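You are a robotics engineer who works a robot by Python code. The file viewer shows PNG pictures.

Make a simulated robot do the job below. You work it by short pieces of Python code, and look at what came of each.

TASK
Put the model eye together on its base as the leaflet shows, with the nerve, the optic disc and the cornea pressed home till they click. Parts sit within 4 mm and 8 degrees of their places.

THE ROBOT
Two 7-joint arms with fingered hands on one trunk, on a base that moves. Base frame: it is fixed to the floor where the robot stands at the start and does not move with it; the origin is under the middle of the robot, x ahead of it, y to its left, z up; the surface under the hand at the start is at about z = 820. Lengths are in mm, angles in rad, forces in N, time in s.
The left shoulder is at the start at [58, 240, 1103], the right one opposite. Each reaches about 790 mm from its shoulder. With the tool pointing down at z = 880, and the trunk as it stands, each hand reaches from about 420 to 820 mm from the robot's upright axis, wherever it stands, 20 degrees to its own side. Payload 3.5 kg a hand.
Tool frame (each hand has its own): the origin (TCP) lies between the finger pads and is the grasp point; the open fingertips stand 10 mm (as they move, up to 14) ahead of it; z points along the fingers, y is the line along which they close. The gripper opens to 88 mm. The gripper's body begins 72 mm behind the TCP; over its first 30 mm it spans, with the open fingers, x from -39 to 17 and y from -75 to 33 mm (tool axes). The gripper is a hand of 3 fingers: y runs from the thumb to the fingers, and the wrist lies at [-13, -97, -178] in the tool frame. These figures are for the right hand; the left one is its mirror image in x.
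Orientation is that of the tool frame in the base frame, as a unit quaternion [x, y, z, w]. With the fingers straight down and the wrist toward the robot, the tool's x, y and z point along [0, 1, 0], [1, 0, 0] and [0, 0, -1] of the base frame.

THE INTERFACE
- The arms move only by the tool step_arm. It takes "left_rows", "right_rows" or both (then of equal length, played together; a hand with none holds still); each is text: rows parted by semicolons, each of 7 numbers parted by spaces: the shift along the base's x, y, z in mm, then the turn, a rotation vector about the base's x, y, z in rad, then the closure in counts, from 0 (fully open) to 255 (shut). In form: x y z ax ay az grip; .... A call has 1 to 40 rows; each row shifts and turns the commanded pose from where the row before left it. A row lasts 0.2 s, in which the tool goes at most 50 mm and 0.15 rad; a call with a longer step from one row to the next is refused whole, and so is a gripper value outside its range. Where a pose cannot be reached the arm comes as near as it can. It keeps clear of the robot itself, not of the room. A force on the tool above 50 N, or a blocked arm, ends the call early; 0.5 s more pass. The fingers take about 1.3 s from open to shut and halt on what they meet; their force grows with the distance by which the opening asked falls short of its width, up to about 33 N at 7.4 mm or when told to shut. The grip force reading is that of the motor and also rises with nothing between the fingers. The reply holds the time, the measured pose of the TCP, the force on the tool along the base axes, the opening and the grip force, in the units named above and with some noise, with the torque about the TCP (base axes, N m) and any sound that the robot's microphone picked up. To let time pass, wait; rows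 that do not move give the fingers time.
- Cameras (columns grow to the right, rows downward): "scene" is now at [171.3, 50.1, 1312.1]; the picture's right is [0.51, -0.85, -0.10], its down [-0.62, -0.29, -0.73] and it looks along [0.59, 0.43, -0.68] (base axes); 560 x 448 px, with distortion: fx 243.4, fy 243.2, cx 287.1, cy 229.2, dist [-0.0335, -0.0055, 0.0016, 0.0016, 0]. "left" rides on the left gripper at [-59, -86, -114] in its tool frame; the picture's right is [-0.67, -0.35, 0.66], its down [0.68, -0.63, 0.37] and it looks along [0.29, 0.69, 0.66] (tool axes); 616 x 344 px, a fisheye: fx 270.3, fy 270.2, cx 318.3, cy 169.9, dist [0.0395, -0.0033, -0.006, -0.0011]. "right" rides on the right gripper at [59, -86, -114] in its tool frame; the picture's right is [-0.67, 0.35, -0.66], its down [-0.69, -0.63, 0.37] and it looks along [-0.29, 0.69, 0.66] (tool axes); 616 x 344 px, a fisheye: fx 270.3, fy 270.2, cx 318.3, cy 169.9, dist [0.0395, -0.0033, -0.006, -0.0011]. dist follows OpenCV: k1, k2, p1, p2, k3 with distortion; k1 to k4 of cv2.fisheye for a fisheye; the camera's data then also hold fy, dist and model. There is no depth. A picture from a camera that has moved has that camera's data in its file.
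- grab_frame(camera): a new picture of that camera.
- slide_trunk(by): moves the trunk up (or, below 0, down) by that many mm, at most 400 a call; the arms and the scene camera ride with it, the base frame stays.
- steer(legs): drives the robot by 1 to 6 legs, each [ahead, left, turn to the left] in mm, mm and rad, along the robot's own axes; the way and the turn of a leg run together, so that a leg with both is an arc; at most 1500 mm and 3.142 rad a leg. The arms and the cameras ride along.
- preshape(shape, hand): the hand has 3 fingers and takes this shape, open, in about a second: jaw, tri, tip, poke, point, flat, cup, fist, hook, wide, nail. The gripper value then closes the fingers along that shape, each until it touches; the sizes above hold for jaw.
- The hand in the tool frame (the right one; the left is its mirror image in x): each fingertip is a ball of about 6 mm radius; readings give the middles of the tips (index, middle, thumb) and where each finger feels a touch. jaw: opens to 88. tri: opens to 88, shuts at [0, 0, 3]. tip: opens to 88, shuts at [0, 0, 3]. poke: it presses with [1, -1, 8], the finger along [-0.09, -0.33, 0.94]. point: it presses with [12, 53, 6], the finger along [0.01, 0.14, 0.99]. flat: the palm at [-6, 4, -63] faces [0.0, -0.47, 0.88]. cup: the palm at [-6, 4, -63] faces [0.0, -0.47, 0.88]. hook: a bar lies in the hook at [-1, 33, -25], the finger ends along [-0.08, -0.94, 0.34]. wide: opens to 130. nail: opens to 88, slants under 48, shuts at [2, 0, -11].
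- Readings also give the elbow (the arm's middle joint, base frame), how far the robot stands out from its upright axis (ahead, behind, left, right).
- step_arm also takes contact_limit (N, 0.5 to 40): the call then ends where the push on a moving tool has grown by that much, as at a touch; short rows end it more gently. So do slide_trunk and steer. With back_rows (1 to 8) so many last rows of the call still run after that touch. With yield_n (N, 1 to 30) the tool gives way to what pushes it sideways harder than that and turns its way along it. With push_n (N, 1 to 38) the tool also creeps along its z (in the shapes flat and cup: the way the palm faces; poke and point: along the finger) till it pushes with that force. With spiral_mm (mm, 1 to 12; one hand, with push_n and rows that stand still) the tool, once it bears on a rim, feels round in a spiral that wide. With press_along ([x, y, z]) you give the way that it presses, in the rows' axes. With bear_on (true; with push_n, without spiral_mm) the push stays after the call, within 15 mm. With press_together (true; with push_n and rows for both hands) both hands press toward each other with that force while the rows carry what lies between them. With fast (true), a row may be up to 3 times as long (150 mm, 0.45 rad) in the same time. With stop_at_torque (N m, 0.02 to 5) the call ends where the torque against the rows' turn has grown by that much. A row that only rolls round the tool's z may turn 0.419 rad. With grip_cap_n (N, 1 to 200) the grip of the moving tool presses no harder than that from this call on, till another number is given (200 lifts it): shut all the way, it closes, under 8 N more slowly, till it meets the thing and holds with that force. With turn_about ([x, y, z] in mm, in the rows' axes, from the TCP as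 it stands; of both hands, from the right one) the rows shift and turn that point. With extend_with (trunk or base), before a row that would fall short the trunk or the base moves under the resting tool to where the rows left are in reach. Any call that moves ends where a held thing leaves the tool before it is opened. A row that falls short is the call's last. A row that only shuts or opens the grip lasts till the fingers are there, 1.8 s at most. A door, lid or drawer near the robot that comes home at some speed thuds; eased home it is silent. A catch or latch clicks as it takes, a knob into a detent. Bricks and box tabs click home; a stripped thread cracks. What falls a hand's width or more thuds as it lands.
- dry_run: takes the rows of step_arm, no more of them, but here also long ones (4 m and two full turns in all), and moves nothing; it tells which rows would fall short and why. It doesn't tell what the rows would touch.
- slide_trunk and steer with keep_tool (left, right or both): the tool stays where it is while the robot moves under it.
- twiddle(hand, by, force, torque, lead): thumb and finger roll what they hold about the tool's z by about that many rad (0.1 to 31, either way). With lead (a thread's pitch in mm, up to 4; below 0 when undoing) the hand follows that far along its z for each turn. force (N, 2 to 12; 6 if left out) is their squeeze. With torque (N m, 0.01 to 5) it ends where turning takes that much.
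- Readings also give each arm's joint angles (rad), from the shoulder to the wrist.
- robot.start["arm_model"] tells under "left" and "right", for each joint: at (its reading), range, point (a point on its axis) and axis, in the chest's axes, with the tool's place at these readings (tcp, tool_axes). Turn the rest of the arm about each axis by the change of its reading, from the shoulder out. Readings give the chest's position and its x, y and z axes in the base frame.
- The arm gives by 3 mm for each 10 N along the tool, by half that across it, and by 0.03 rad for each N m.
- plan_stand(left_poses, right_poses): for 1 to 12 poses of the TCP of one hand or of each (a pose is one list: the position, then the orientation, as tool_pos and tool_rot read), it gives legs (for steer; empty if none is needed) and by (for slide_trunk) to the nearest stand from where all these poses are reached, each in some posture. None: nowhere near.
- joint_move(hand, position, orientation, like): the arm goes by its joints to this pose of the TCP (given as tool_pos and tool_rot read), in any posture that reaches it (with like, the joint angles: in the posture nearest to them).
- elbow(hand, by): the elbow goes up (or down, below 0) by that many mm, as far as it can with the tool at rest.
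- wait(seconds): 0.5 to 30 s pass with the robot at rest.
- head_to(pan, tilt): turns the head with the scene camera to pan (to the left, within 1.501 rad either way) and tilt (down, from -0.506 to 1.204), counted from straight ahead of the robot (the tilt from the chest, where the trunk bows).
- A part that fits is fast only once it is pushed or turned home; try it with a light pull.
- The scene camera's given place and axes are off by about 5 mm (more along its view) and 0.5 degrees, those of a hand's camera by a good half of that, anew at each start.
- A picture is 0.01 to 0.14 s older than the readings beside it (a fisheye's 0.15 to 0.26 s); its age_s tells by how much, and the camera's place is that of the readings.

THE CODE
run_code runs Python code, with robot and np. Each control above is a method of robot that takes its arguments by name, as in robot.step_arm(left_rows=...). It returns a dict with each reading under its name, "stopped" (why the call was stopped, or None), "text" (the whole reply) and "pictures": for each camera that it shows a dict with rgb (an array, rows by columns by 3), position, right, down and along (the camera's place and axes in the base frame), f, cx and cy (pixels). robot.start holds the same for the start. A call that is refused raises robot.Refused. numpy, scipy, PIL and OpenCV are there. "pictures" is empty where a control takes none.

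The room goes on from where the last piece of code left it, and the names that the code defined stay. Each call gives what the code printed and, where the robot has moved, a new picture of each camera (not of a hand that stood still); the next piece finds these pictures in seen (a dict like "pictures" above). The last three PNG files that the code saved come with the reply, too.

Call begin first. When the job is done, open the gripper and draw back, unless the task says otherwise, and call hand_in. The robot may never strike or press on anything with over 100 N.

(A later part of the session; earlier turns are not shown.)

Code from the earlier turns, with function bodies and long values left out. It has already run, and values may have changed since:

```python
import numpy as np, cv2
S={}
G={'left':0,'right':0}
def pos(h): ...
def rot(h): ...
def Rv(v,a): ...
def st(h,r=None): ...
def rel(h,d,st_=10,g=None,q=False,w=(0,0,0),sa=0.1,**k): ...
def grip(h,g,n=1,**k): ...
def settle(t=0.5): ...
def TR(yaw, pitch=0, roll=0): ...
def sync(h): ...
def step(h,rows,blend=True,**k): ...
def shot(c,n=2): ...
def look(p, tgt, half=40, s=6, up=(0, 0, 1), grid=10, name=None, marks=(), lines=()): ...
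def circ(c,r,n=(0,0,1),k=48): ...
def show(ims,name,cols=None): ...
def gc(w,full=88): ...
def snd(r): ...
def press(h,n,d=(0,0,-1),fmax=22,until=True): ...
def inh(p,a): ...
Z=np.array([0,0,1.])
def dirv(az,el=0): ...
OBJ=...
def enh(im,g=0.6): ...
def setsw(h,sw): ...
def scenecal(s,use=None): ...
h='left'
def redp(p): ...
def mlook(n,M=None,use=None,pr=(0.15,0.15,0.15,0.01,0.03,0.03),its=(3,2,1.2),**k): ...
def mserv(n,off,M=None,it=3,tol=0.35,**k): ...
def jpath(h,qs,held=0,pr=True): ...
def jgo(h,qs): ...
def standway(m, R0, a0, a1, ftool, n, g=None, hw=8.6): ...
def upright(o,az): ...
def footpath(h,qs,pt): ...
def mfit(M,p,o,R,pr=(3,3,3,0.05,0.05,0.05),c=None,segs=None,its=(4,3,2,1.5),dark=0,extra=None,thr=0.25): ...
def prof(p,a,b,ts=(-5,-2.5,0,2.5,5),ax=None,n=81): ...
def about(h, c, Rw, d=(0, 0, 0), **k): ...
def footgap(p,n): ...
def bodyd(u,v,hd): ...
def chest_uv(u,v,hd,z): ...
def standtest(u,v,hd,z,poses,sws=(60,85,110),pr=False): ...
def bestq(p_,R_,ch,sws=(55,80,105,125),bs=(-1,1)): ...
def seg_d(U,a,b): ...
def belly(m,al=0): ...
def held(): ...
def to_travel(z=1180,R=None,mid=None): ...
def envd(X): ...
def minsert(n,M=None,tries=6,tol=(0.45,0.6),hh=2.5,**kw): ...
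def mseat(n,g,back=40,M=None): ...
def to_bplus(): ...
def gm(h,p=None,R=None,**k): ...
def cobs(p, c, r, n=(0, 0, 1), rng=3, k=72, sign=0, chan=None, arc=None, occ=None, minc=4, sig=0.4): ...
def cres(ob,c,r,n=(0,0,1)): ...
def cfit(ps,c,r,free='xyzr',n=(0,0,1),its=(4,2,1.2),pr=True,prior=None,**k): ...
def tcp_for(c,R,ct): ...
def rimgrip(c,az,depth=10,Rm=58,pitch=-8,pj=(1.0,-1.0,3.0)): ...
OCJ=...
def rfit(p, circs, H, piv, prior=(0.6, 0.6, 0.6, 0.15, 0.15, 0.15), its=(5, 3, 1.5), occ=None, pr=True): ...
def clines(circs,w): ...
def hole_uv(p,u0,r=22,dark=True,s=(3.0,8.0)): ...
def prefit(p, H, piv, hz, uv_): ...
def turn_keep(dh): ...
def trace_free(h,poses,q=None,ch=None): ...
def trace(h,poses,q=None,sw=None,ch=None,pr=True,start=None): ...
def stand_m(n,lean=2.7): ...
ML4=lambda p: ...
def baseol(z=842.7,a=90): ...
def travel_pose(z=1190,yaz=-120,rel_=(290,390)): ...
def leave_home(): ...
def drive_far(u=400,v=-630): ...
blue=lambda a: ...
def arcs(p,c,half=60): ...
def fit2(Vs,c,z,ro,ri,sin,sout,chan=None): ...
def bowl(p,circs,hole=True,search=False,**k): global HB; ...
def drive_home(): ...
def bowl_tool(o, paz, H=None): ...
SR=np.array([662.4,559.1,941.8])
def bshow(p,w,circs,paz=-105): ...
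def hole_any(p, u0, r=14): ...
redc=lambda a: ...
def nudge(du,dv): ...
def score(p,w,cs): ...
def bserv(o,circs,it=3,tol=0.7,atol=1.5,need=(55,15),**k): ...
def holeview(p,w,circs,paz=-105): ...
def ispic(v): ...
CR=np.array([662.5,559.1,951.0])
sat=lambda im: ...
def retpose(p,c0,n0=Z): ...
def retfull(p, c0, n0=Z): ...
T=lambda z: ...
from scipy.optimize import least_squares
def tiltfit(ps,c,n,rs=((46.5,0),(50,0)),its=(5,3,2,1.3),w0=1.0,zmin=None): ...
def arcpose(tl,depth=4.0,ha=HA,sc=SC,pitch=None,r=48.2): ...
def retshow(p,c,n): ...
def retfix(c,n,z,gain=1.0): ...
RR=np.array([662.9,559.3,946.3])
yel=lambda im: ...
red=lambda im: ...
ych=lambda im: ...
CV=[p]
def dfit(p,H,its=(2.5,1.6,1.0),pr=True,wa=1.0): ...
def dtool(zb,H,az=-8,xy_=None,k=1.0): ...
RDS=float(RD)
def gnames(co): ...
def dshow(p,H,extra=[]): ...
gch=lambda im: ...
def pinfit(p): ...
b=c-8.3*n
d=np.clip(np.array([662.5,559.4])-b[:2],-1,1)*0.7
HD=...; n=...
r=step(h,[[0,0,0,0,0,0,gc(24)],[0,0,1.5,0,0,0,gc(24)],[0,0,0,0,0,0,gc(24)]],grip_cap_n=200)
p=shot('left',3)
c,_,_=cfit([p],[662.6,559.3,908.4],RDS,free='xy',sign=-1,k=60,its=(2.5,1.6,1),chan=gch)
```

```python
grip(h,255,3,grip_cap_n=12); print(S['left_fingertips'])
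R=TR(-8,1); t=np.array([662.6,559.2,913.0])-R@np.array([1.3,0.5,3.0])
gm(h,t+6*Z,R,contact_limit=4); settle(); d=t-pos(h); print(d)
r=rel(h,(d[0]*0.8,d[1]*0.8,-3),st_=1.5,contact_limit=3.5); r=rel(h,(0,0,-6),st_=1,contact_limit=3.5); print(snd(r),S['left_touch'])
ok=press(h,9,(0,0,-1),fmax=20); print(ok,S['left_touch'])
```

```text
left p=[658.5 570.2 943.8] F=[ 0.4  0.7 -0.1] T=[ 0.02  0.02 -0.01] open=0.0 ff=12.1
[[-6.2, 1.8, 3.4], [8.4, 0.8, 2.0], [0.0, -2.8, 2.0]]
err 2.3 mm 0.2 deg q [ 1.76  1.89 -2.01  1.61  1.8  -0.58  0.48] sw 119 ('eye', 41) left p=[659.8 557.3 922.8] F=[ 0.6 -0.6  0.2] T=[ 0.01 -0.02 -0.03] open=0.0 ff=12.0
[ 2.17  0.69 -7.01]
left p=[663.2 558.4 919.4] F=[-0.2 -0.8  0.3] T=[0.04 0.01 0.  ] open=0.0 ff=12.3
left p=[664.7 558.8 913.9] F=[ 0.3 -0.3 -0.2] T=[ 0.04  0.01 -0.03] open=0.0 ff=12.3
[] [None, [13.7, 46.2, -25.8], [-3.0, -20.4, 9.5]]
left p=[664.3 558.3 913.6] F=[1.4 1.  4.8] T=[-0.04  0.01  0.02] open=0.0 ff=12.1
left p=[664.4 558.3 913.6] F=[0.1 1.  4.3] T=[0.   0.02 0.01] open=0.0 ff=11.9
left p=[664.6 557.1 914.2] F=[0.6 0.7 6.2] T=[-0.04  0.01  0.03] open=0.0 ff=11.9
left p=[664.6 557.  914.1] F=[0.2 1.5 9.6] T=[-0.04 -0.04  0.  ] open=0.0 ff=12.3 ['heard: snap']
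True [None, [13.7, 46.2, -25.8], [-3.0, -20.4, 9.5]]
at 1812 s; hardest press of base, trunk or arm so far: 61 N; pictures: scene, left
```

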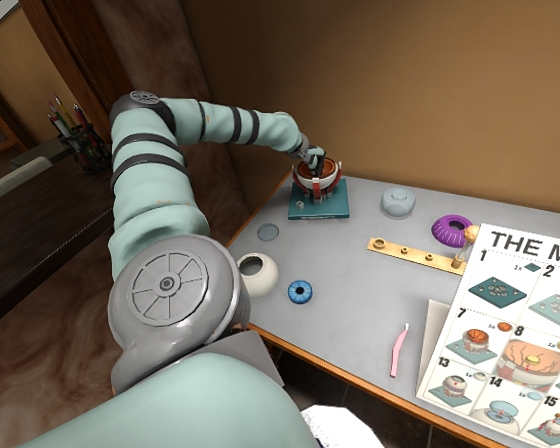

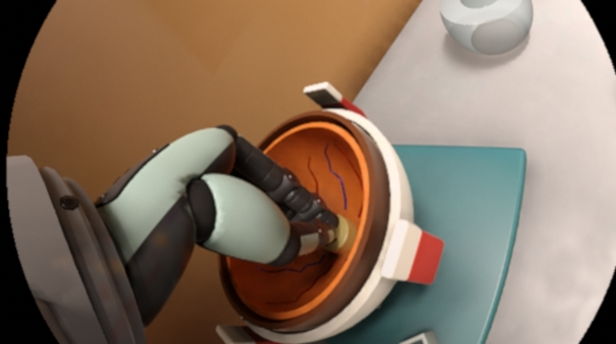

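```python
rel(h,(0,0,8),st_=4); rel(h,(-2,0,30),st_=10,contact_limit=4); grip(h,gc(30),2,grip_cap_n=200)
VV=[]
for t in ([660,575,960],[640,580,990]):
    gm(h,t,TR(-8,0),q=True); settle(); VV.append(shot('left',3))
c,_,_=cfit(VV,[662.6,559.3,907],RDS,free='xyzab',sign=-1,k=60,its=(2.5,1.6,1),chan=gch)
cr,n=tiltfit(VV,RR,Z,rs=((46.5,1),),its=(3,2,1.3),w0=0.0)
cs=cfit(VV,SR,60,free='xyzab',sign=-1,occ=OCJ,k=120,its=(3,2,1.3))
cc=cfit(VV,CR,53.7,free='xyzab',sign=1,occ=OCJ,k=120,its=(2,1.3),minc=2)
show([look(VV[0],c,22,12,up=rot(h)[:,1],lines=[circ(c,RDS)]),look(VV[1],RR,65,4,up=rot(h)[:,1],lines=[circ(cr,46.5,n),circ(cs[0],60,cs[2])]),enh(look(scenecal(shot('scene',3),use=['p2']),CR-20*Z,80,3.3),0.8)],'a.png')
```

```text
left p=[664.  559.1 916.6] F=[ 0.3 -1.2 -0.3] T=[-0.01  0.03 -0.02] open=0.0 ff=11.7
left p=[660.  558.5 947.5] F=[-0.2 -0.2  0.8] T=[0.02 0.01 0.  ] open=0.0 ff=12.0
left p=[660.  558.5 947.2] F=[0.5 1.  0.6] T=[-0.03  0.    0.01] open=29.6 ff=0.1
cfit c [662.08 559.13 908.49] r 10.85 tilt [0.75 0.8 ] n 120 med 0.25
rim [663.33 559.66 946.58] sphere c [663.32 559.68 942.58] tilt 0.3 high az 109 [81, 85]
cfit c [662.85 559.43 940.81] r 60.00 tilt [2.84 0.72] n 139 med 0.29
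cfit c [663.42 559.4  949.94] r 53.70 tilt [2.55 0.66] n 130 med 0.32
scenecal ['p2'] [-3.72 -1.81] 0.0
at 1820 s; hardest press of base, trunk or arm so far: 61 N; pictures: scene, left, a.png
```

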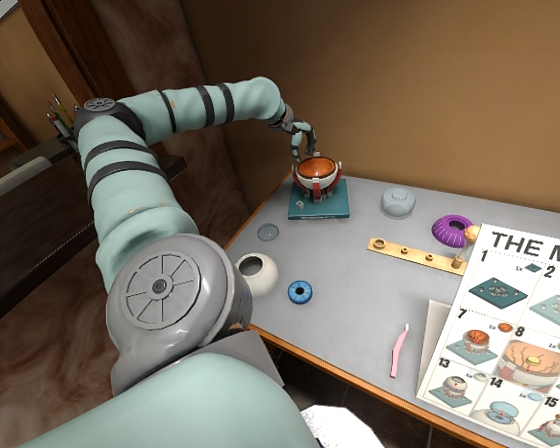

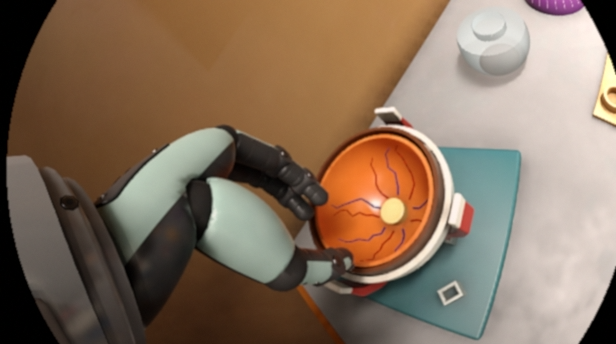

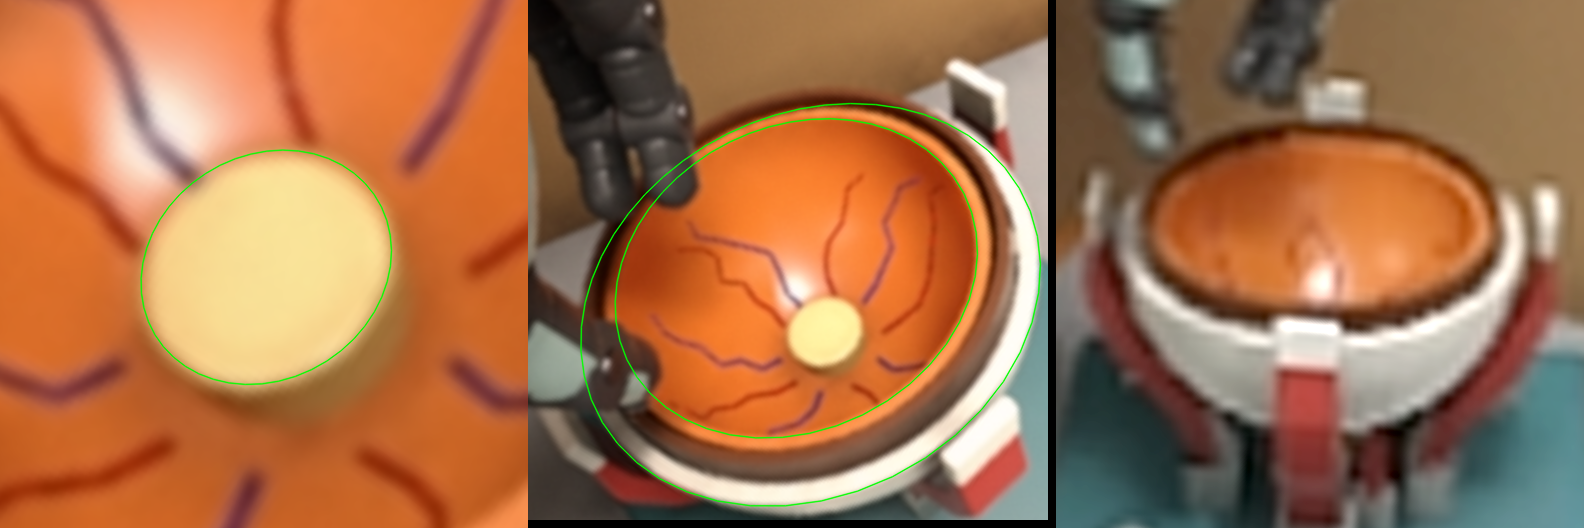

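```python
R=TR(-12,0); VT=np.array([720,332,885.])
print(trace(h,[([680,450,1000],R),([700,380,950],R),([735,350,935],R),([720,332,880],R)]))
gm(h,[675,450,1000],R,q=True,g=gc(60)); gm(h,[690,385,945],R); settle(); TV=[shot('left',3)]
gm(h,[735,355,935],R); settle(); TV.append(shot('left',3))
s=shot('scene',3)
show([enh(look(V,VT-25*Z,55,5,up=dirv(-12)),1.0) for V in TV]+[look(s,VT-25*Z,55,5)],'a.png')
```

```text
[ 1.77  1.76 -1.72  1.67  1.8  -0.94  0.77] (0.61, 2) ('ledge', 105) e 0.002
    [ 1.55  1.55 -1.52  1.63  1.59 -0.94  1.01] (0.61, 2) ('m270', 101) e 0.002
    [ 1.55  1.39 -1.53  1.44  1.6  -0.93  0.98] (0.61, 2) ('m270', 101) e 0.002
    [ 1.42  1.34 -1.48  1.5   1.4  -0.88  1.13] (0.61, 2) ('vit', 63) e 0.002
(array([ 1.42,  1.34, -1.48,  1.5 ,  1.4 , -0.88,  1.13]), (0.61, 2), ('vit', 63), np.float64(0.0017519896227305113))
err 2.6 mm 0.3 deg q [ 1.77  1.59 -1.82  1.7   1.55 -0.85  1.06] sw 114 ('eye', 101) left p=[688.3 383.3 945.9] F=[-0.1 -0.2  0.8] T=[ 0.03  0.03 -0.02] open=59.3 ff=0.0
err 2.2 mm 0.5 deg q [ 1.73  1.42 -1.77  1.48  1.65 -0.84  0.96] sw 115 ('m270', 106) left p=[733.7 354.7 936.8] F=[-0.7  0.  -0.1] T=[-0.04  0.01  0.03] open=59.3 ff=0.1
at 1828 s; hardest press of base, trunk or arm so far: 61 N; pictures: scene, left, a.png
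```

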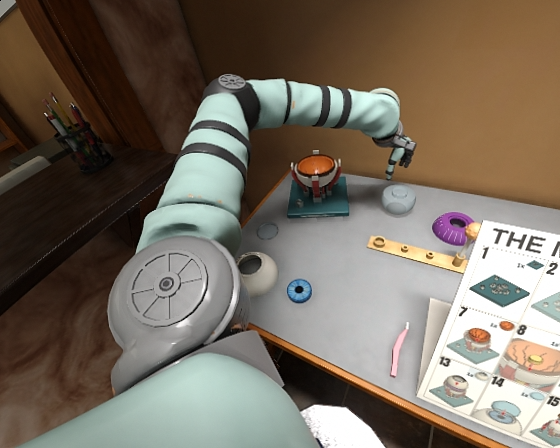

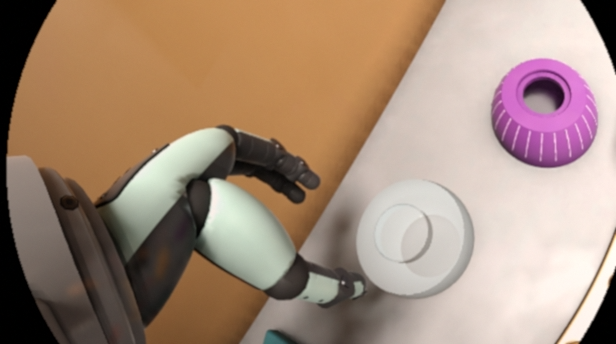

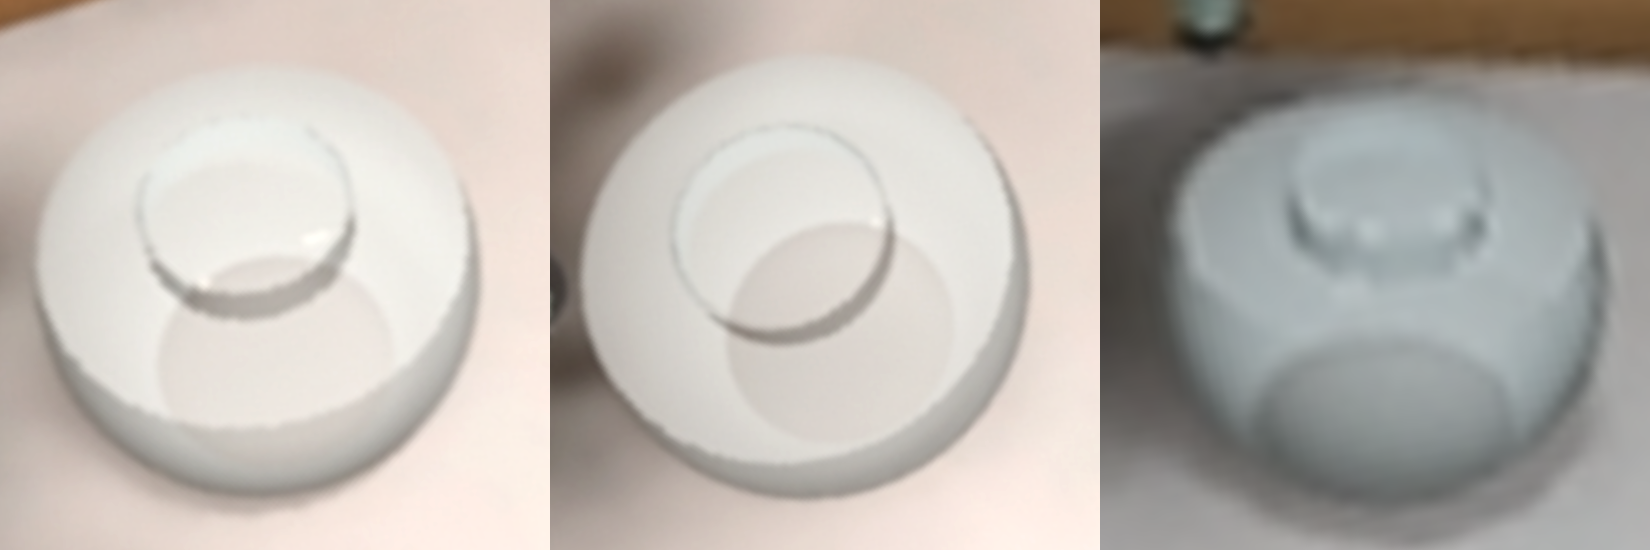

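```python
def lray(p,tgt,half,s,px,up):
    v=np.array(tgt,float)-p['position']; v/=np.linalg.norm(v); r=np.cross(v,up); r/=np.linalg.norm(r); u=np.cross(r,v)
    P=np.array(tgt)+r*(px[0]/s-half)+u*(half-px[1]/s); d=P-p['position']; return p['position'],d/np.linalg.norm(d)
def rays_circle(rays,c0,r0,fixz=None):
    def f(x):
        z=x[2] if fixz is None else fixz; out=[]
        for o,d in rays:
            P=o+d*(z-o[2])/d[2]; out.append(np.hypot(P[0]-x[0],P[1]-x[1])-x[3])
        return out
    s_=least_squares(f,[*c0,r0]); x=s_.x
    if fixz is not None: x[2]=fixz
    print('circle',x,'rms %.2f'%np.sqrt(np.mean(s_.fun**2))); return x[:3],x[3]
T_=VT-25*Z; up=dirv(-12)
def RS(a,b): return [lray(TV[0],T_,55,5,q,up) for q in a]+[lray(TV[1],T_,55,5,(q[0]-550,q[1]),up) for q in b]
kc,kr=rays_circle(RS([(138,205),(353,205),(245,116),(235,294),(320,268),(165,268)],[(672,230),(891,222),(785,123),(770,332),(860,292),(700,300)]),[720,332,880],20)
kb,kbr=rays_circle(RS([(250,319),(180,298),(320,290)],[(780,344),(850,320),(735,332)]),[720,332,875],20)
sc_,sr=rays_circle(RS([(38,250),(468,240),(230,429),(90,375),(400,370),(260,66)],[(582,275),(1012,240),(770,464),(640,420),(940,390),(810,56)]),[720,332,868],42)
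bc,br=rays_circle(RS([(158,360),(393,345),(275,256),(190,290)],[(726,340),(955,320),(850,222),(845,443)]),[720,332,823],26)
L=[circ(kc,kr),circ(sc_,sr),circ(bc,br)]
show([enh(look(V,T_,55,5,up=up,lines=L),1.0) for V in TV]+[look(scenecal(s,use=['p2']),T_,55,5,lines=L)],'a.png')
```

```text
circle [721.08 335.03 885.45  19.94] rms 0.27
circle [719.84 335.54 876.38  18.37] rms 0.11
circle [719.93 335.53 877.95  40.36] rms 0.50
circle [720.43 335.17 826.48  26.68] rms 0.15
numpy/_core/fromnumeric.py:3860: RuntimeWarning: Mean of empty slice.
  return _methods._mean(a, axis=axis, dtype=dtype,
numpy/_core/_methods.py:144: RuntimeWarning: invalid value encountered in scalar divide
  ret = ret.dtype.type(ret / rcount)
Traceback (most recent call last):
  File "code312", line 20, in <module>
    show([enh(look(V,T_,55,5,up=up,lines=L),1.0) for V in TV]+[look(scenecal(s,use=['p2']),T_,55,5,lines=L)],'a.png')
                                                                    ~~~~~~~~^^^^^^^^^^^^^^
  File "code104", line 7, in scenecal
    r=least_squares(lambda d:np.concatenate([proj(cam(d),sockp(n))-u for n,u,_ in ob]),np.zeros(2)); print('scenecal',[o[0] for o in ob],r.x,np.std(r.fun).round(2)); return cam(r.x)
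  File "code104", line 7, in <lambda>
    r=least_squares(lambda d:np.concatenate([proj(cam(d),sockp(n))-u for n,u,_ in ob]),np.zeros(2)); print('scenecal',[o[0] for o in ob],r.x,np.std(r.fun).round(2)); return cam(r.x)
                             ~~~~~~~~~~~~~~^^^^^^^^^^^^^^^^^^^^^^^^^^^^^^^^^^^^^^^^^^^
ValueError: need at least one array to concatenate
at 1828 s; hardest press of base, trunk or arm so far: 61 N; pictures: none, as the robot has not moved
```

```python
VT=np.array([720.3,335.3,885.5]); R=TR(-12,0)
t=np.array([*VT[:2],882.5])-R@np.array([1.5,0.3,3.0])
gm(h,t+18*Z,R,g=gc(52)); grip(h,gc(52),2); settle(); F0=np.array(S['left_mean force']); d=t-pos(h); print(d,F0)
rel(h,[d[0]*0.8,d[1]*0.8,-13],st_=4,contact_limit=4); r=rel(h,(0,0,-11),st_=1.4,contact_limit=3.5); settle(); print(pos(h),S['left_mean force'],S['left_touch'])
p=shot('left',3); s=shot('scene',3)
show([look(p,VT-10*Z,50,5,up=up,lines=[circ(VT,20)]),look(s,VT-10*Z,50,5)],'a.png')
```

```text
err 2.1 mm 0.5 deg q [ 1.69  1.39 -1.78  1.55  1.49 -0.8   1.14] sw 116 ('vit', 88) left p=[718.6 333.8 905.3] F=[ 0.2 -0.7  0.4] T=[-0.02 -0.05  0.01] open=51.2 ff=0.1
left p=[718.7 333.8 905.3] F=[-0.3  0.2 -0.5] T=[0. 0. 0.] open=51.3 ff=0.0
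[  0.99   0.1  -19.9 ] [0.08 0.13 0.11]
left p=[721.1 334.4 891.5] F=[-0.1 -0.6  0.4] T=[0.   0.02 0.02] open=51.3 ff=0.1
left p=[721.9 333.6 882.1] F=[-0.5  0.   1. ] T=[-0.03 -0.01  0.  ] open=51.7 ff=0.1 STOP:stopped in row 8 (left hand): the force on the tool changed by as much as was asked; the commanded pose now lies on the row's line, as far along as the tool got
[721.9 333.7 882.1] [0.37, -0.35, 0.64] [None, [5.8, 32.3, 10.2], None]
at 1835 s; hardest press of base, trunk or arm so far: 61 N; pictures: scene, left, a.png
```

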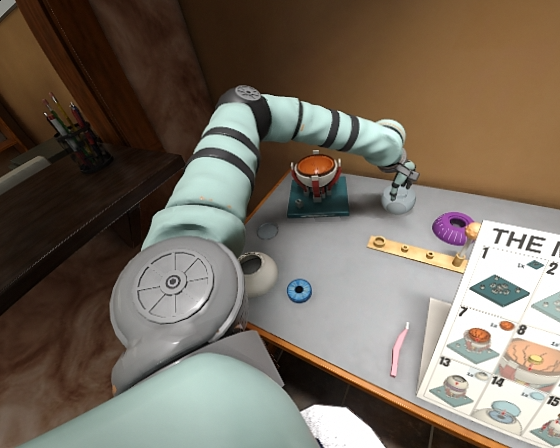

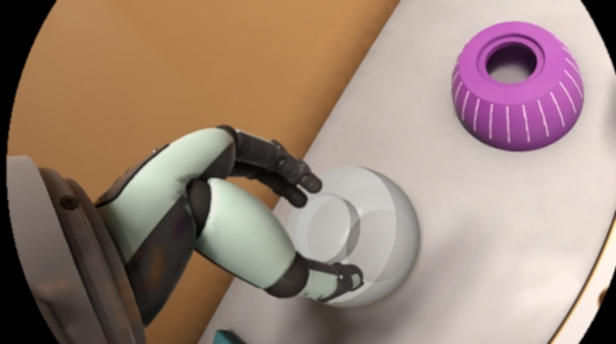

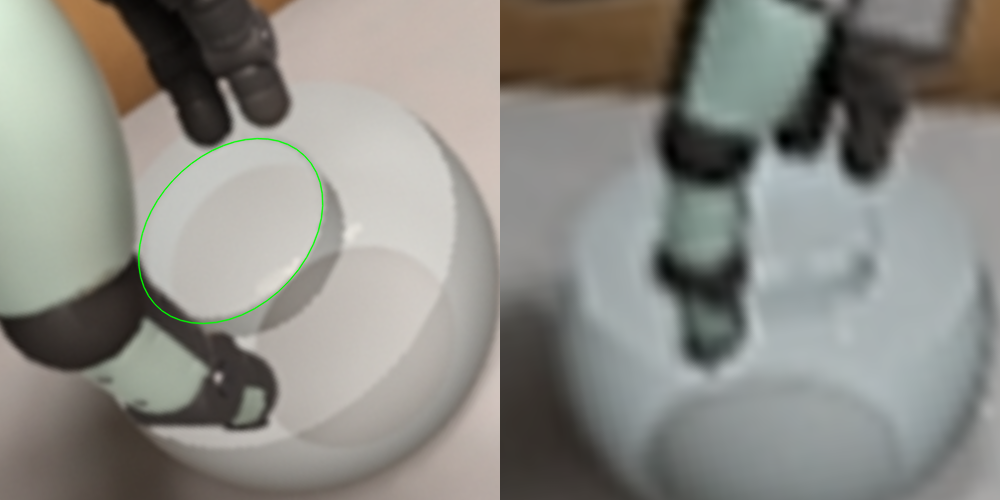

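```python
rel(h,(-1.0,0.5,0.4),q=True)
grip(h,255,3,grip_cap_n=12); print(S['left_touch'],S['left_fingertips']); pV0=shot('left',3)
rel(h,(0,0,10),st_=4); settle(2); print(S['left_mean force'],S['left_touch'],S['left_opening'])
r=step(h,[[0,0,12,0,0,0,G[h]],[0,0,-12,0,0,0,G[h]],[-12,0,0,0,0,0,G[h]],[12,0,0,0,0,0,G[h]],[0,12,0,0,0,0,G[h]],[0,-12,0,0,0,0,G[h]]])
settle(8); print(S['left_mean force'],S['left_touch'],S['left_opening']); p=shot('left',3)
def hv(p,half=50,s=5,c=(0,0,10),lines=()): 
    T0=inh(p,np.zeros(3)); return look(p,inh(p,np.array(c,float)),half,s,up=inh(p,np.array([0,1.,0]))-T0,lines=lines)
show([hv(pV0),hv(p)],'a.png')
```

```text
left p=[720.  334.6 882.4] F=[-0.1 -0.2 -0.3] T=[-0.02 -0.04 -0.04] open=34.0 ff=9.3
[[-4.0, 18.5, 3.9], [7.5, 17.6, 3.6], [-0.4, -20.0, 1.9]] [[-5.0, 21.7, 2.2], [9.7, 21.5, 3.0], [-0.3, -24.5, 1.6]]
left p=[721.6 336.  891.1] F=[-0.2 -0.6 -1.5] T=[ 0.02 -0.04  0.02] open=34.2 ff=12.0
[-0.08, -0.04, -0.99] [[-3.8, 19.1, 3.7], [8.7, 18.1, 2.7], [-0.6, -21.0, 1.8]] 34.2
[0.12, 0.01, -1.26] [[-4.0, 18.8, 2.8], [8.4, 17.6, 2.6], [-1.2, -20.2, 2.5]] 33.6
at 1851 s; hardest press of base, trunk or arm so far: 61 N; pictures: scene, left, a.png
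```

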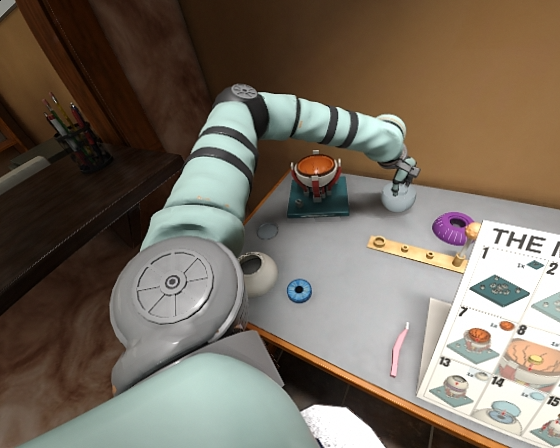

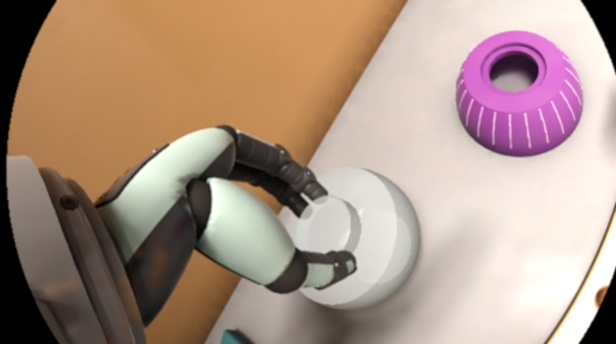

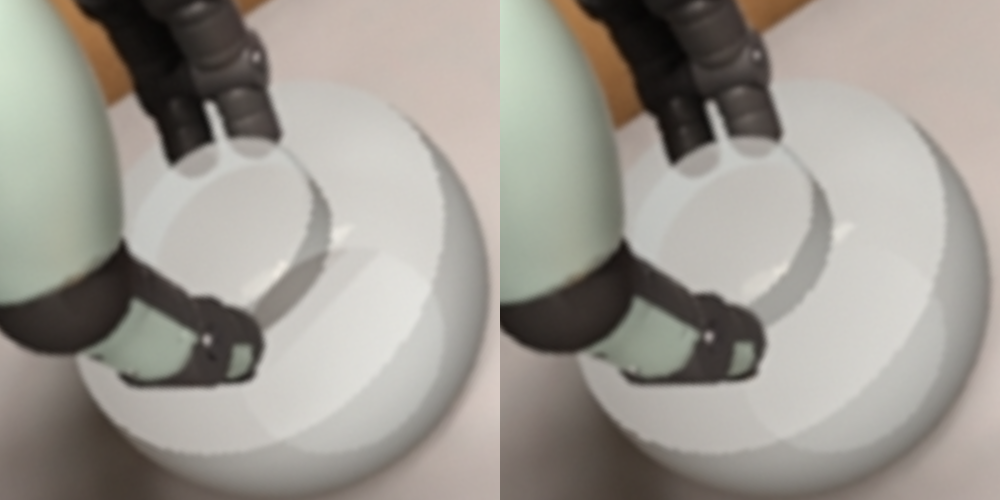

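```python
R=TR(-8,0); OBJ.pop('vit',None); HV=np.array([1.5,-0.5,0])
T=lambda z: np.array([662.9,559.4,z])-R@HV
print(trace(h,[([715,345,1025],R),(T(1025),R),(T(967),R)],sw=110))
gm(h,[718,340,960],R,q=True,ch=4); setsw(h,106); sync(h)
gm(h,[700,400,1028],R,q=True,ch=4); print(S['left_touch'])
gm(h,T(1025),R,ch=4); print(S['left_touch'])
gm(h,T(990),R,contact_limit=4); settle()
p=shot('left',3); s=shot('scene',3)
cs,_,_=cfit([p],SR,60,free='xy',sign=-1,k=120,its=(2.5,1.3),occ=OCJ,minc=2)
show([hv(p),look(p,CR,70,3.6,up=dirv(-8),lines=[circ(cs,60),circ(inh(p,HV+[0,0,-3.1]),20)]),look(s,CR,70,3.6)],'a.png'); print(pos(h),T(990))
```

```text
[ 1.96  1.47 -1.79  1.55  1.77 -1.1   1.1 ] (0.78, 3) ('m270', 122) e 0.000
    [ 3.42  1.85 -3.42  1.48  2.03 -0.91  0.43] (-0.85, 3) ('m270', 122) e 0.002
    [ 3.52  1.94 -3.6   1.49  1.88 -0.81  0.46] (-1.03, 3) ('eye', 82) e 0.002
(array([ 1.74,  1.93, -1.83,  1.6 ,  1.91, -0.79,  0.47]), (0.61, 2), ('eye', 83), np.float64(0.00011356886995468836))
elbow -23 None sw 109 [ 1.72  1.45 -1.62  1.58  1.6  -1.05  1.18] ('bwall', 133)
[[-4.1, 18.5, 3.1], [7.3, 19.5, 2.6], [-0.6, -19.5, 2.6]]
err 1.1 mm 0.4 deg q [ 1.66  1.97 -1.55  1.58  2.01 -1.03  0.51] sw 104 ('ledge', 101) left p=[ 664.2  557.7 1024.5] F=[ 0.2 -0.2 -1.4] T=[ 0.01  0.   -0.04] open=33.4 ff=11.9
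[[-3.9, 18.7, 2.6], [8.1, 18.0, 3.0], [-1.4, -19.2, 2.4]]
err 1.1 mm 0.3 deg q [ 1.59  1.96 -1.6   1.6   1.97 -0.9   0.48] sw 109 ('ledge', 99) left p=[662.9 558.8 989.5] F=[-0.1 -0.7 -1. ] T=[ 0.02 -0.02  0.02] open=33.4 ff=12.3
cfit c [662.86 559.62 941.8 ] r 60.00 tilt [0. 0.] n 79 med 0.11
[662.8 558.9 989.8] [663.19 557.85 990.  ]
at 1861 s; hardest press of base, trunk or arm so far: 61 N; pictures: scene, left, a.png
```

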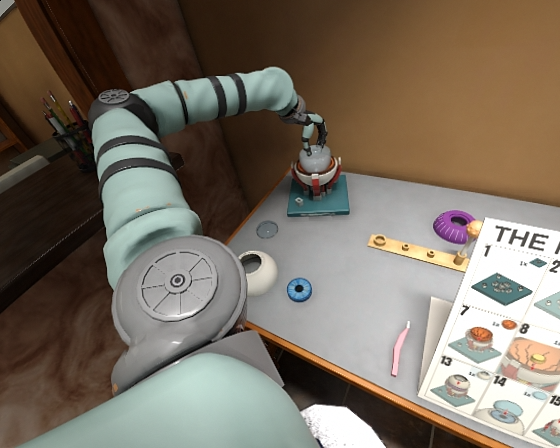

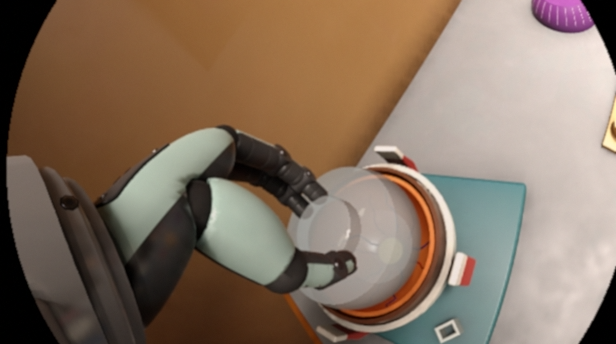

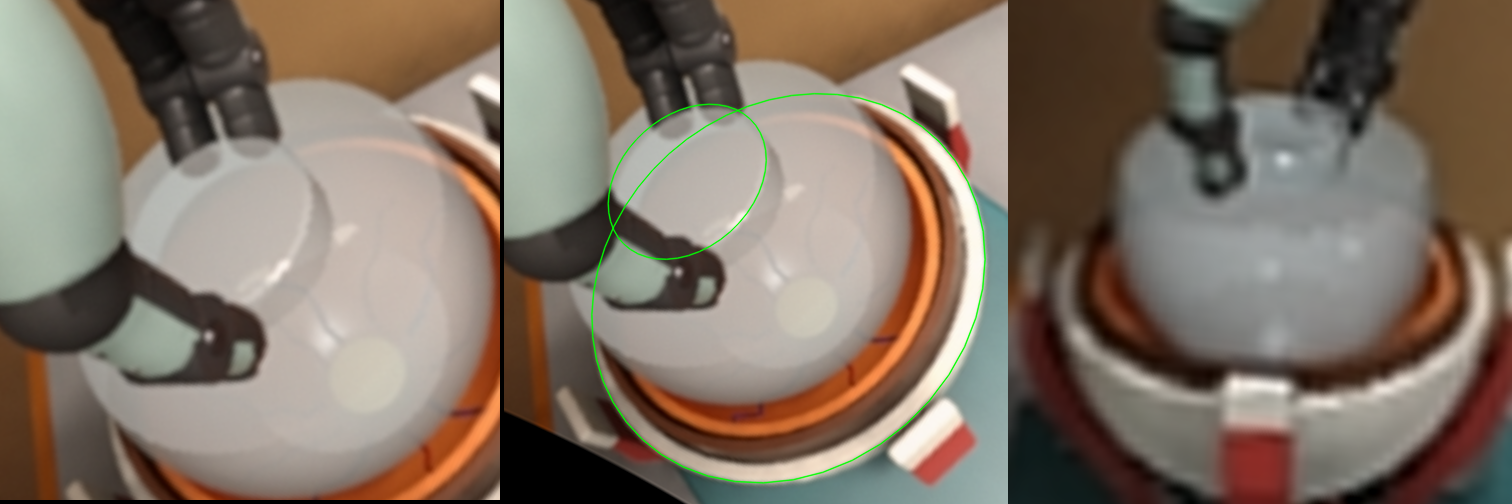

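```python
rel(h,(0,-0.3,-16),st_=4,contact_limit=3.5); settle(); print(pos(h),S['left_mean force'])
for i in range(8):
    r=rel(h,(0,0,-1.5),st_=1.5,q=True); settle(); F=S['left_mean force']; print(pos(h),F)
    if F[2]>0.3: break
p=shot('left',3); s=shot('scene',3)
show([hv(p),look(p,CR,70,3.6,up=dirv(-8),lines=[circ(SR,60),circ(inh(p,HV+[0,0,-3.1]),20)]),look(s,CR,70,3.6)],'a.png')
```

```text
left p=[664.2 559.4 972.9] F=[ 0.3  0.5 -1. ] T=[ 0.01 -0.02 -0.01] open=33.4 ff=12.5
[664.1 559.3 973.1] [0.46, 0.03, -1.14]
[663.8 557.5 971.8] [-0.28, 0.13, -1.18]
[662.8 558.4 970.6] [-0.09, 0.14, -1.2]
[663.1 556.5 967.4] [-0.17, -0.19, -1.38]
[663.4 558.4 967.5] [0.07, 0.5, -0.46]
[662.1 557.5 966.8] [0.21, -0.09, 1.89]
at 1869 s; hardest press of base, trunk or arm so far: 61 N; pictures: scene, left, a.png
```

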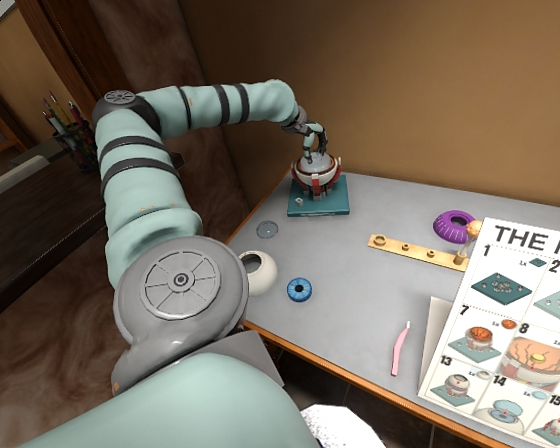

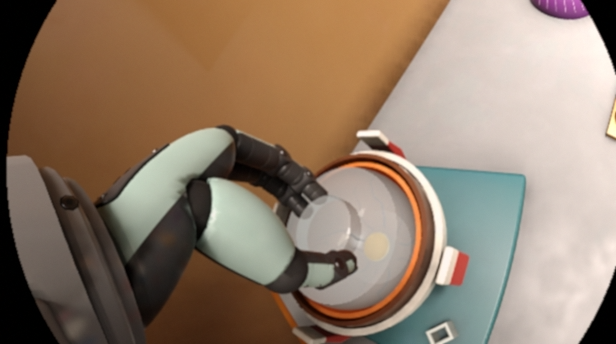

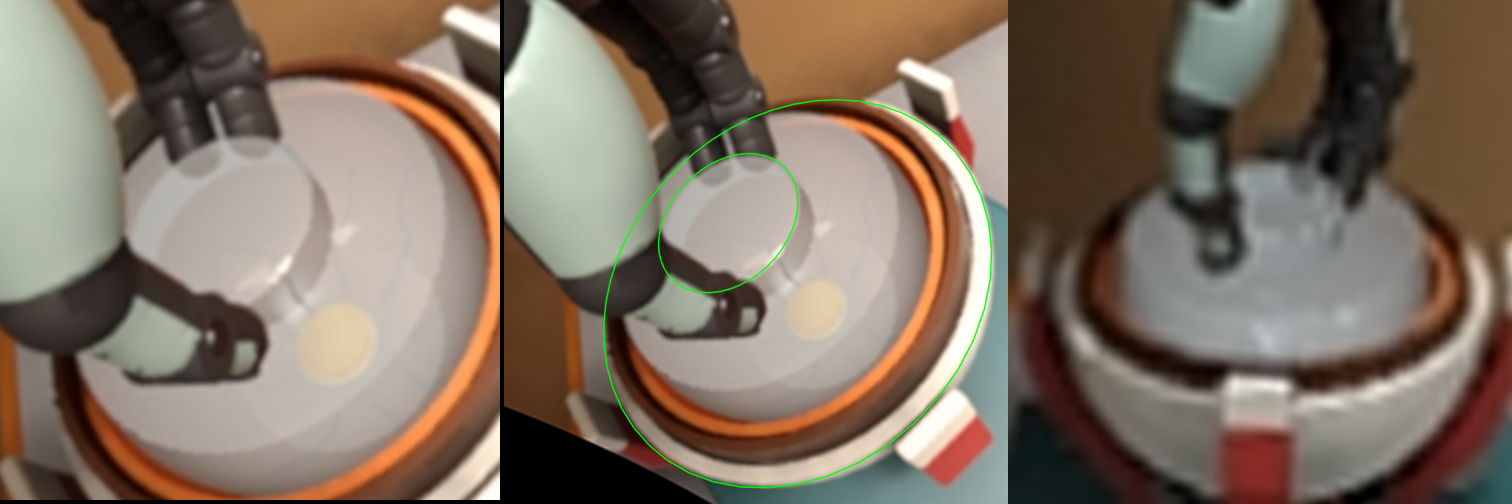

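```python
rel(h,(0,0,1.0),q=True)
r=step(h,[[0,0,0,0,0,0,gc(44)],[0,0,1.5,0,0,0,gc(50)],[0,0,0,0,0,0,gc(50)]],grip_cap_n=200); st(h,r)
rel(h,(0,0,25),st_=8,contact_limit=4)
VV=[]
for t in ([660,590,1010],[630,560,1020]):
    gm(h,t,TR(-8,0),q=True); settle(); VV.append(shot('left',3))
s=shot('scene',3)
KT=np.array([662.9,559.4,970.0]); L=[circ(KT,20),circ(KT-11.5*Z,40.4),circ(RR,46.5)]
show([look(V,KT-15*Z,62,4.4,up=dirv(-8),lines=L) for V in VV]+[look(s,CR,70,3.9)],'a.png')
show([look(V,KT-15*Z,62,4.4,up=dirv(-8)) for V in VV],'b.png')
```

```text
left p=[663.1 558.4 968.4] F=[-0.4  0.3  0.7] T=[ 0.03 -0.01  0.03] open=49.4 ff=0.1
left p=[663.3 557.7 992.3] F=[-0.7  0.6  0. ] T=[ 0.03 -0.05 -0.01] open=49.6 ff=0.0
at 1877 s; hardest press of base, trunk or arm so far: 61 N; pictures: scene, left, a.png, b.png
```

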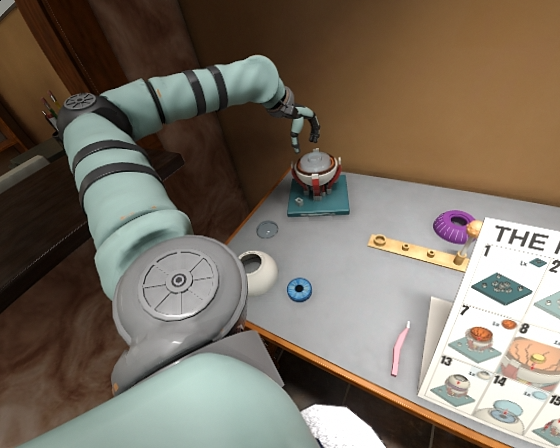

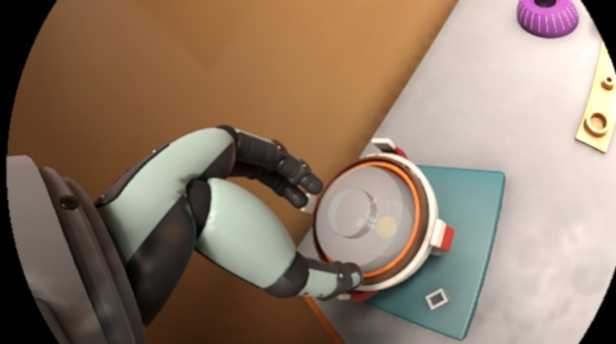

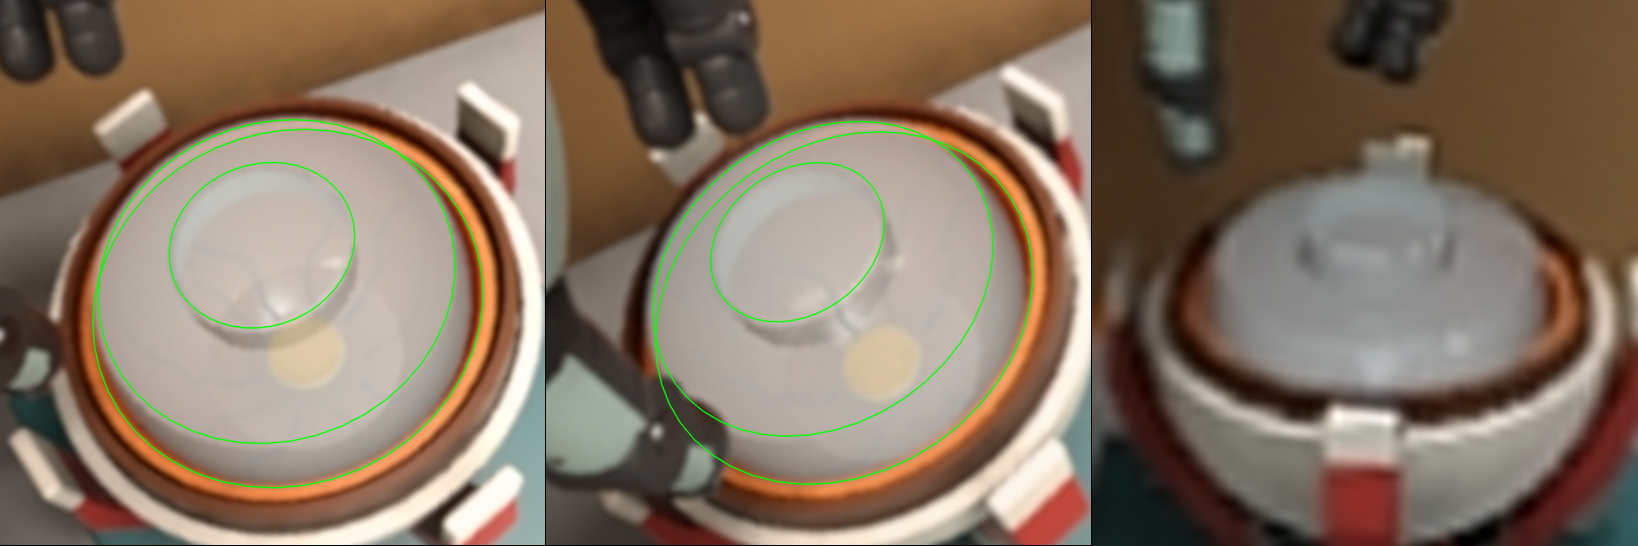

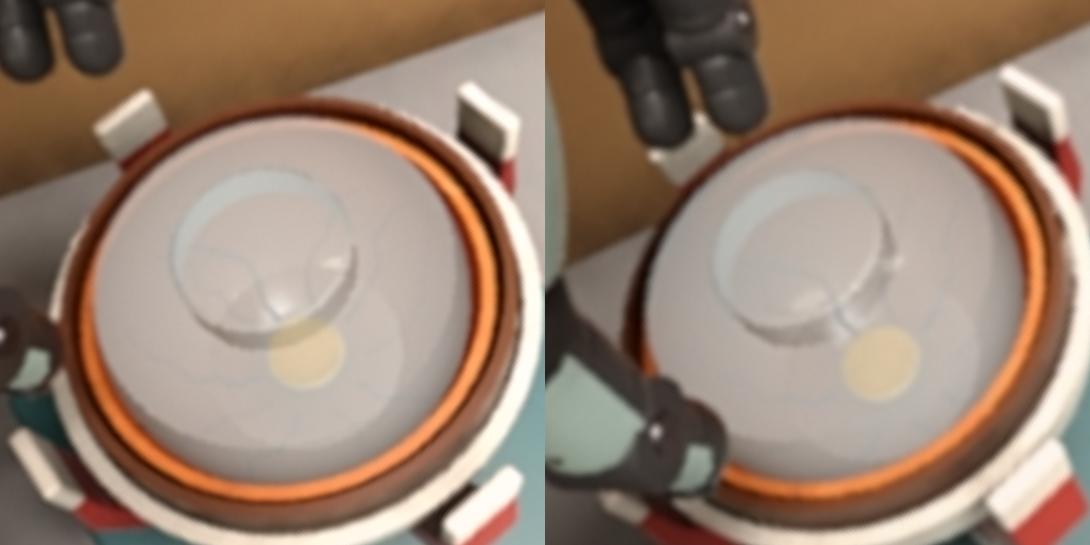

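```python
OBJ['eye']=([662.7,559.3],60,969)
CC=np.array([699,184,845.]); up=dirv(-12); PV=[CV[0],TV[1],pV0]
show([look(V,CC,62,4.5,up=up) for V in PV],'a.png')
```

```text
at 1877 s; hardest press of base, trunk or arm so far: 61 N; pictures: a.png
```

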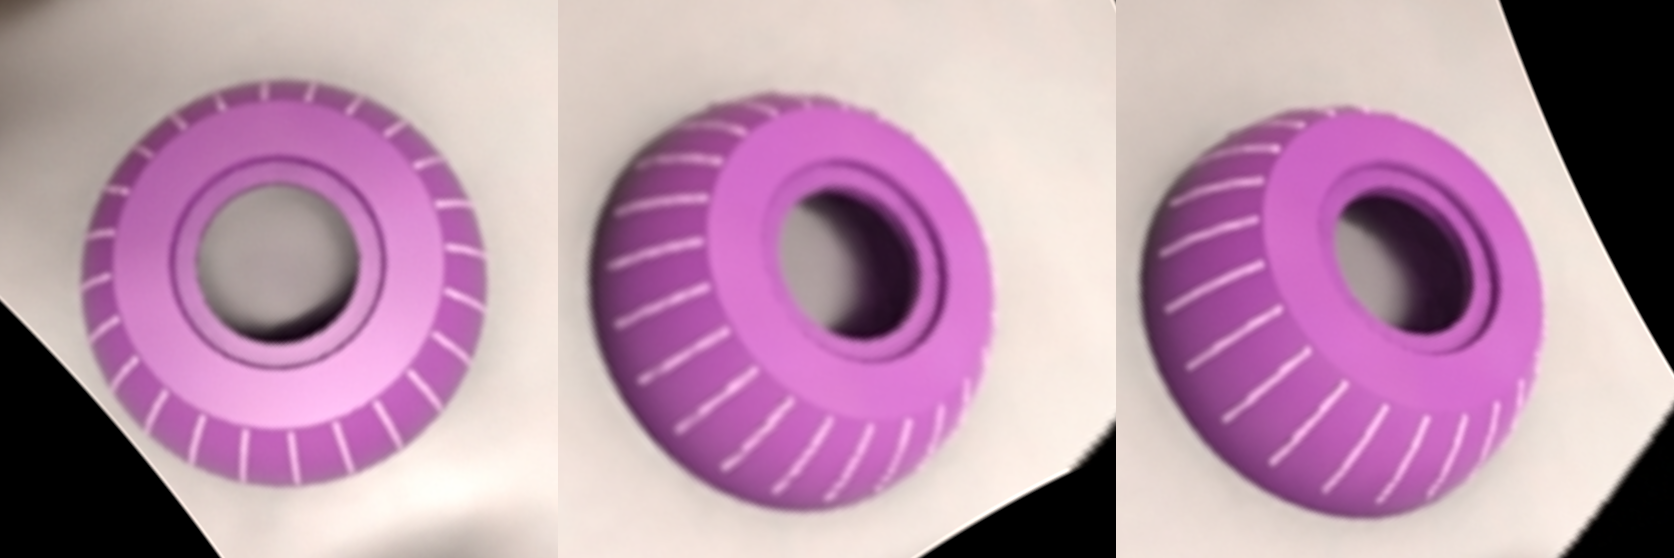

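```python
def RS3(*lists): return [lray(PV[i],CC,62,4.5,(q[0]-558*i,q[1]),up) for i,l_ in enumerate(lists) for q in l_]
tc,tr=rays_circle(RS3([(113,265),(444,262),(278,101),(278,429)],[(708,215),(900,419),(765,355),(790,112)],[(1263,215),(1470,412),(1320,345),(1340,115)]),[699,184,856],34)
rc,rr=rays_circle(RS3([(170,262),(386,262),(278,154),(278,369)],[(946,280),(830,159),(870,362),(915,205)],[(1501,285),(1380,161),(1435,355),(1470,205)]),[699,184,856],23)
hc_,hr=rays_circle(RS3([(196,262),(360,262),(278,183),(278,342)],[(779,240),(865,341),(830,187),(921,275)],[(1336,235),(1425,336),(1380,187),(1476,285)]),[699,184,852],17)
bc,br=rays_circle(RS3([(82,285),(487,280),(285,79),(285,486)],[(591,290),(800,511),(650,435)],[(1142,280),(1360,518),(1210,450)]),[699,184,823],50)
bc2,br2=rays_circle(RS3([(82,285),(487,280),(285,79),(285,486)],[(591,290),(800,511),(650,435)],[(1142,280),(1360,518),(1210,450)]),[699,184,823],50,fixz=822.7)
L=[circ(tc,tr),circ(rc,rr),circ(hc_,hr),circ(bc2,br2)]
show([look(V,CC,62,4.5,up=up,lines=L) for V in PV],'a.png')
```

```text
circle [701.18 183.27 854.6   35.3 ] rms 0.71
circle [701.46 183.31 853.06  23.18] rms 0.41
circle [701.37 183.25 850.78  17.81] rms 0.40
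circle [702.06 183.   822.45  50.65] rms 0.67
circle [702.01 183.07 822.7   50.63] rms 0.67
at 1877 s; hardest press of base, trunk or arm so far: 61 N; pictures: a.png
```

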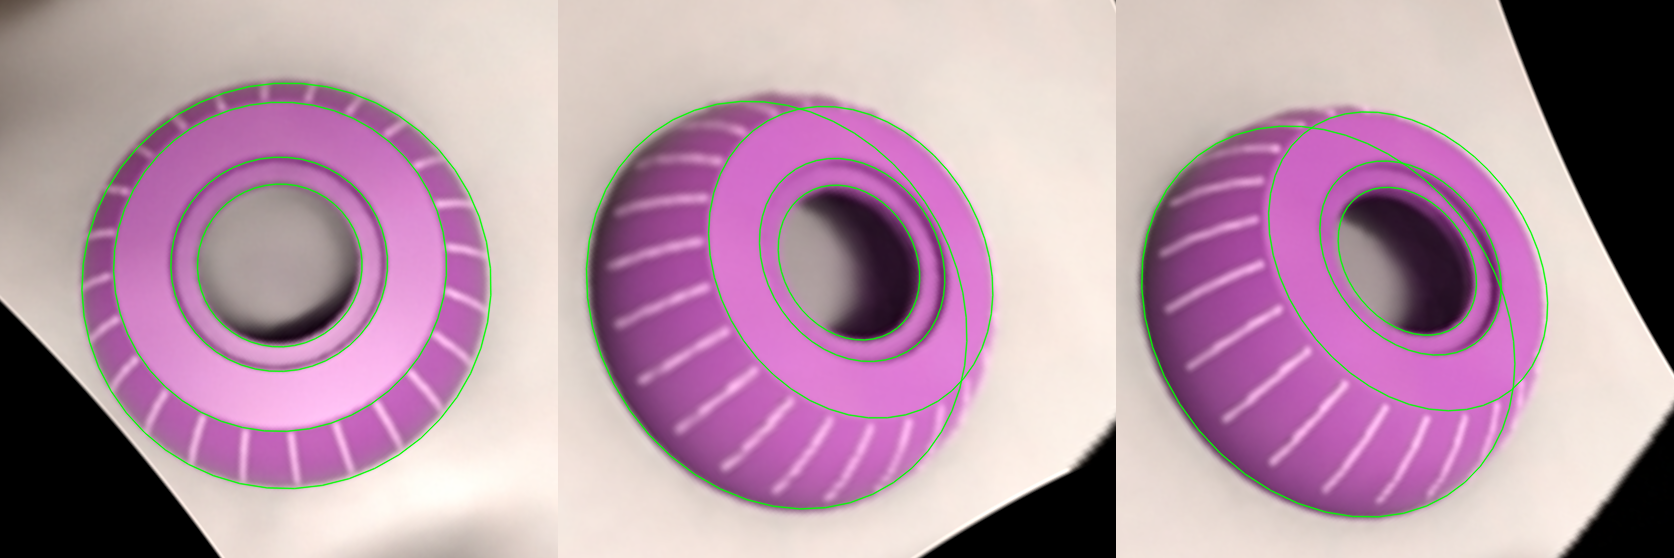

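```python
CB=np.array([701.5,183.2,822.7])
for az in (-60,-50,-40,-30,0,15):
    print(az,bestq(CB+np.array([0,0,2.]),TR(az,0),None,sws=(75,90,105),bs=(-1,)))
    R=TR(az,0); print('    cam',CB+R@np.array([-59,-86,-114]))
```

```text
-60 (26, 75, array([ 1.13,  0.88, -0.84,  1.15,  1.72, -1.07, -0.04]), 1.11, ('gland', 26))
    cam [607.4  228.18 936.7 ]
-50 (7, 75, array([ 1.11,  0.89, -0.84,  1.23,  1.53, -1.05,  0.26]), 1.2, ('gland', 7))
    cam [601.02 211.16 936.7 ]
-40 (-11, 75, array([ 1.1 ,  0.89, -0.85,  1.3 ,  1.36, -1.08,  0.56]), 1.21, ('gland', -11))
    cam [597.7  193.28 936.7 ]
-30 (-31, 75, array([ 1.1 ,  0.88, -0.86,  1.35,  1.23, -1.16,  0.86]), 1.16, ('gland', -31))
    cam [597.52 175.1  936.7 ]
0 (-6, 75, array([ 1.16,  0.81, -0.93,  1.36,  1.08, -1.51,  1.61]), 1.15, ('gland', -6))
    cam [615.5 124.2 936.7]
15 (-15, 75, array([ 1.21,  0.74, -0.96,  1.3 ,  1.11, -1.71,  1.93]), 1.07, ('gland', -15))
    cam [633.7  103.95 936.7 ]
at 1877 s; hardest press of base, trunk or arm so far: 61 N; pictures: none, as the robot has not moved
```

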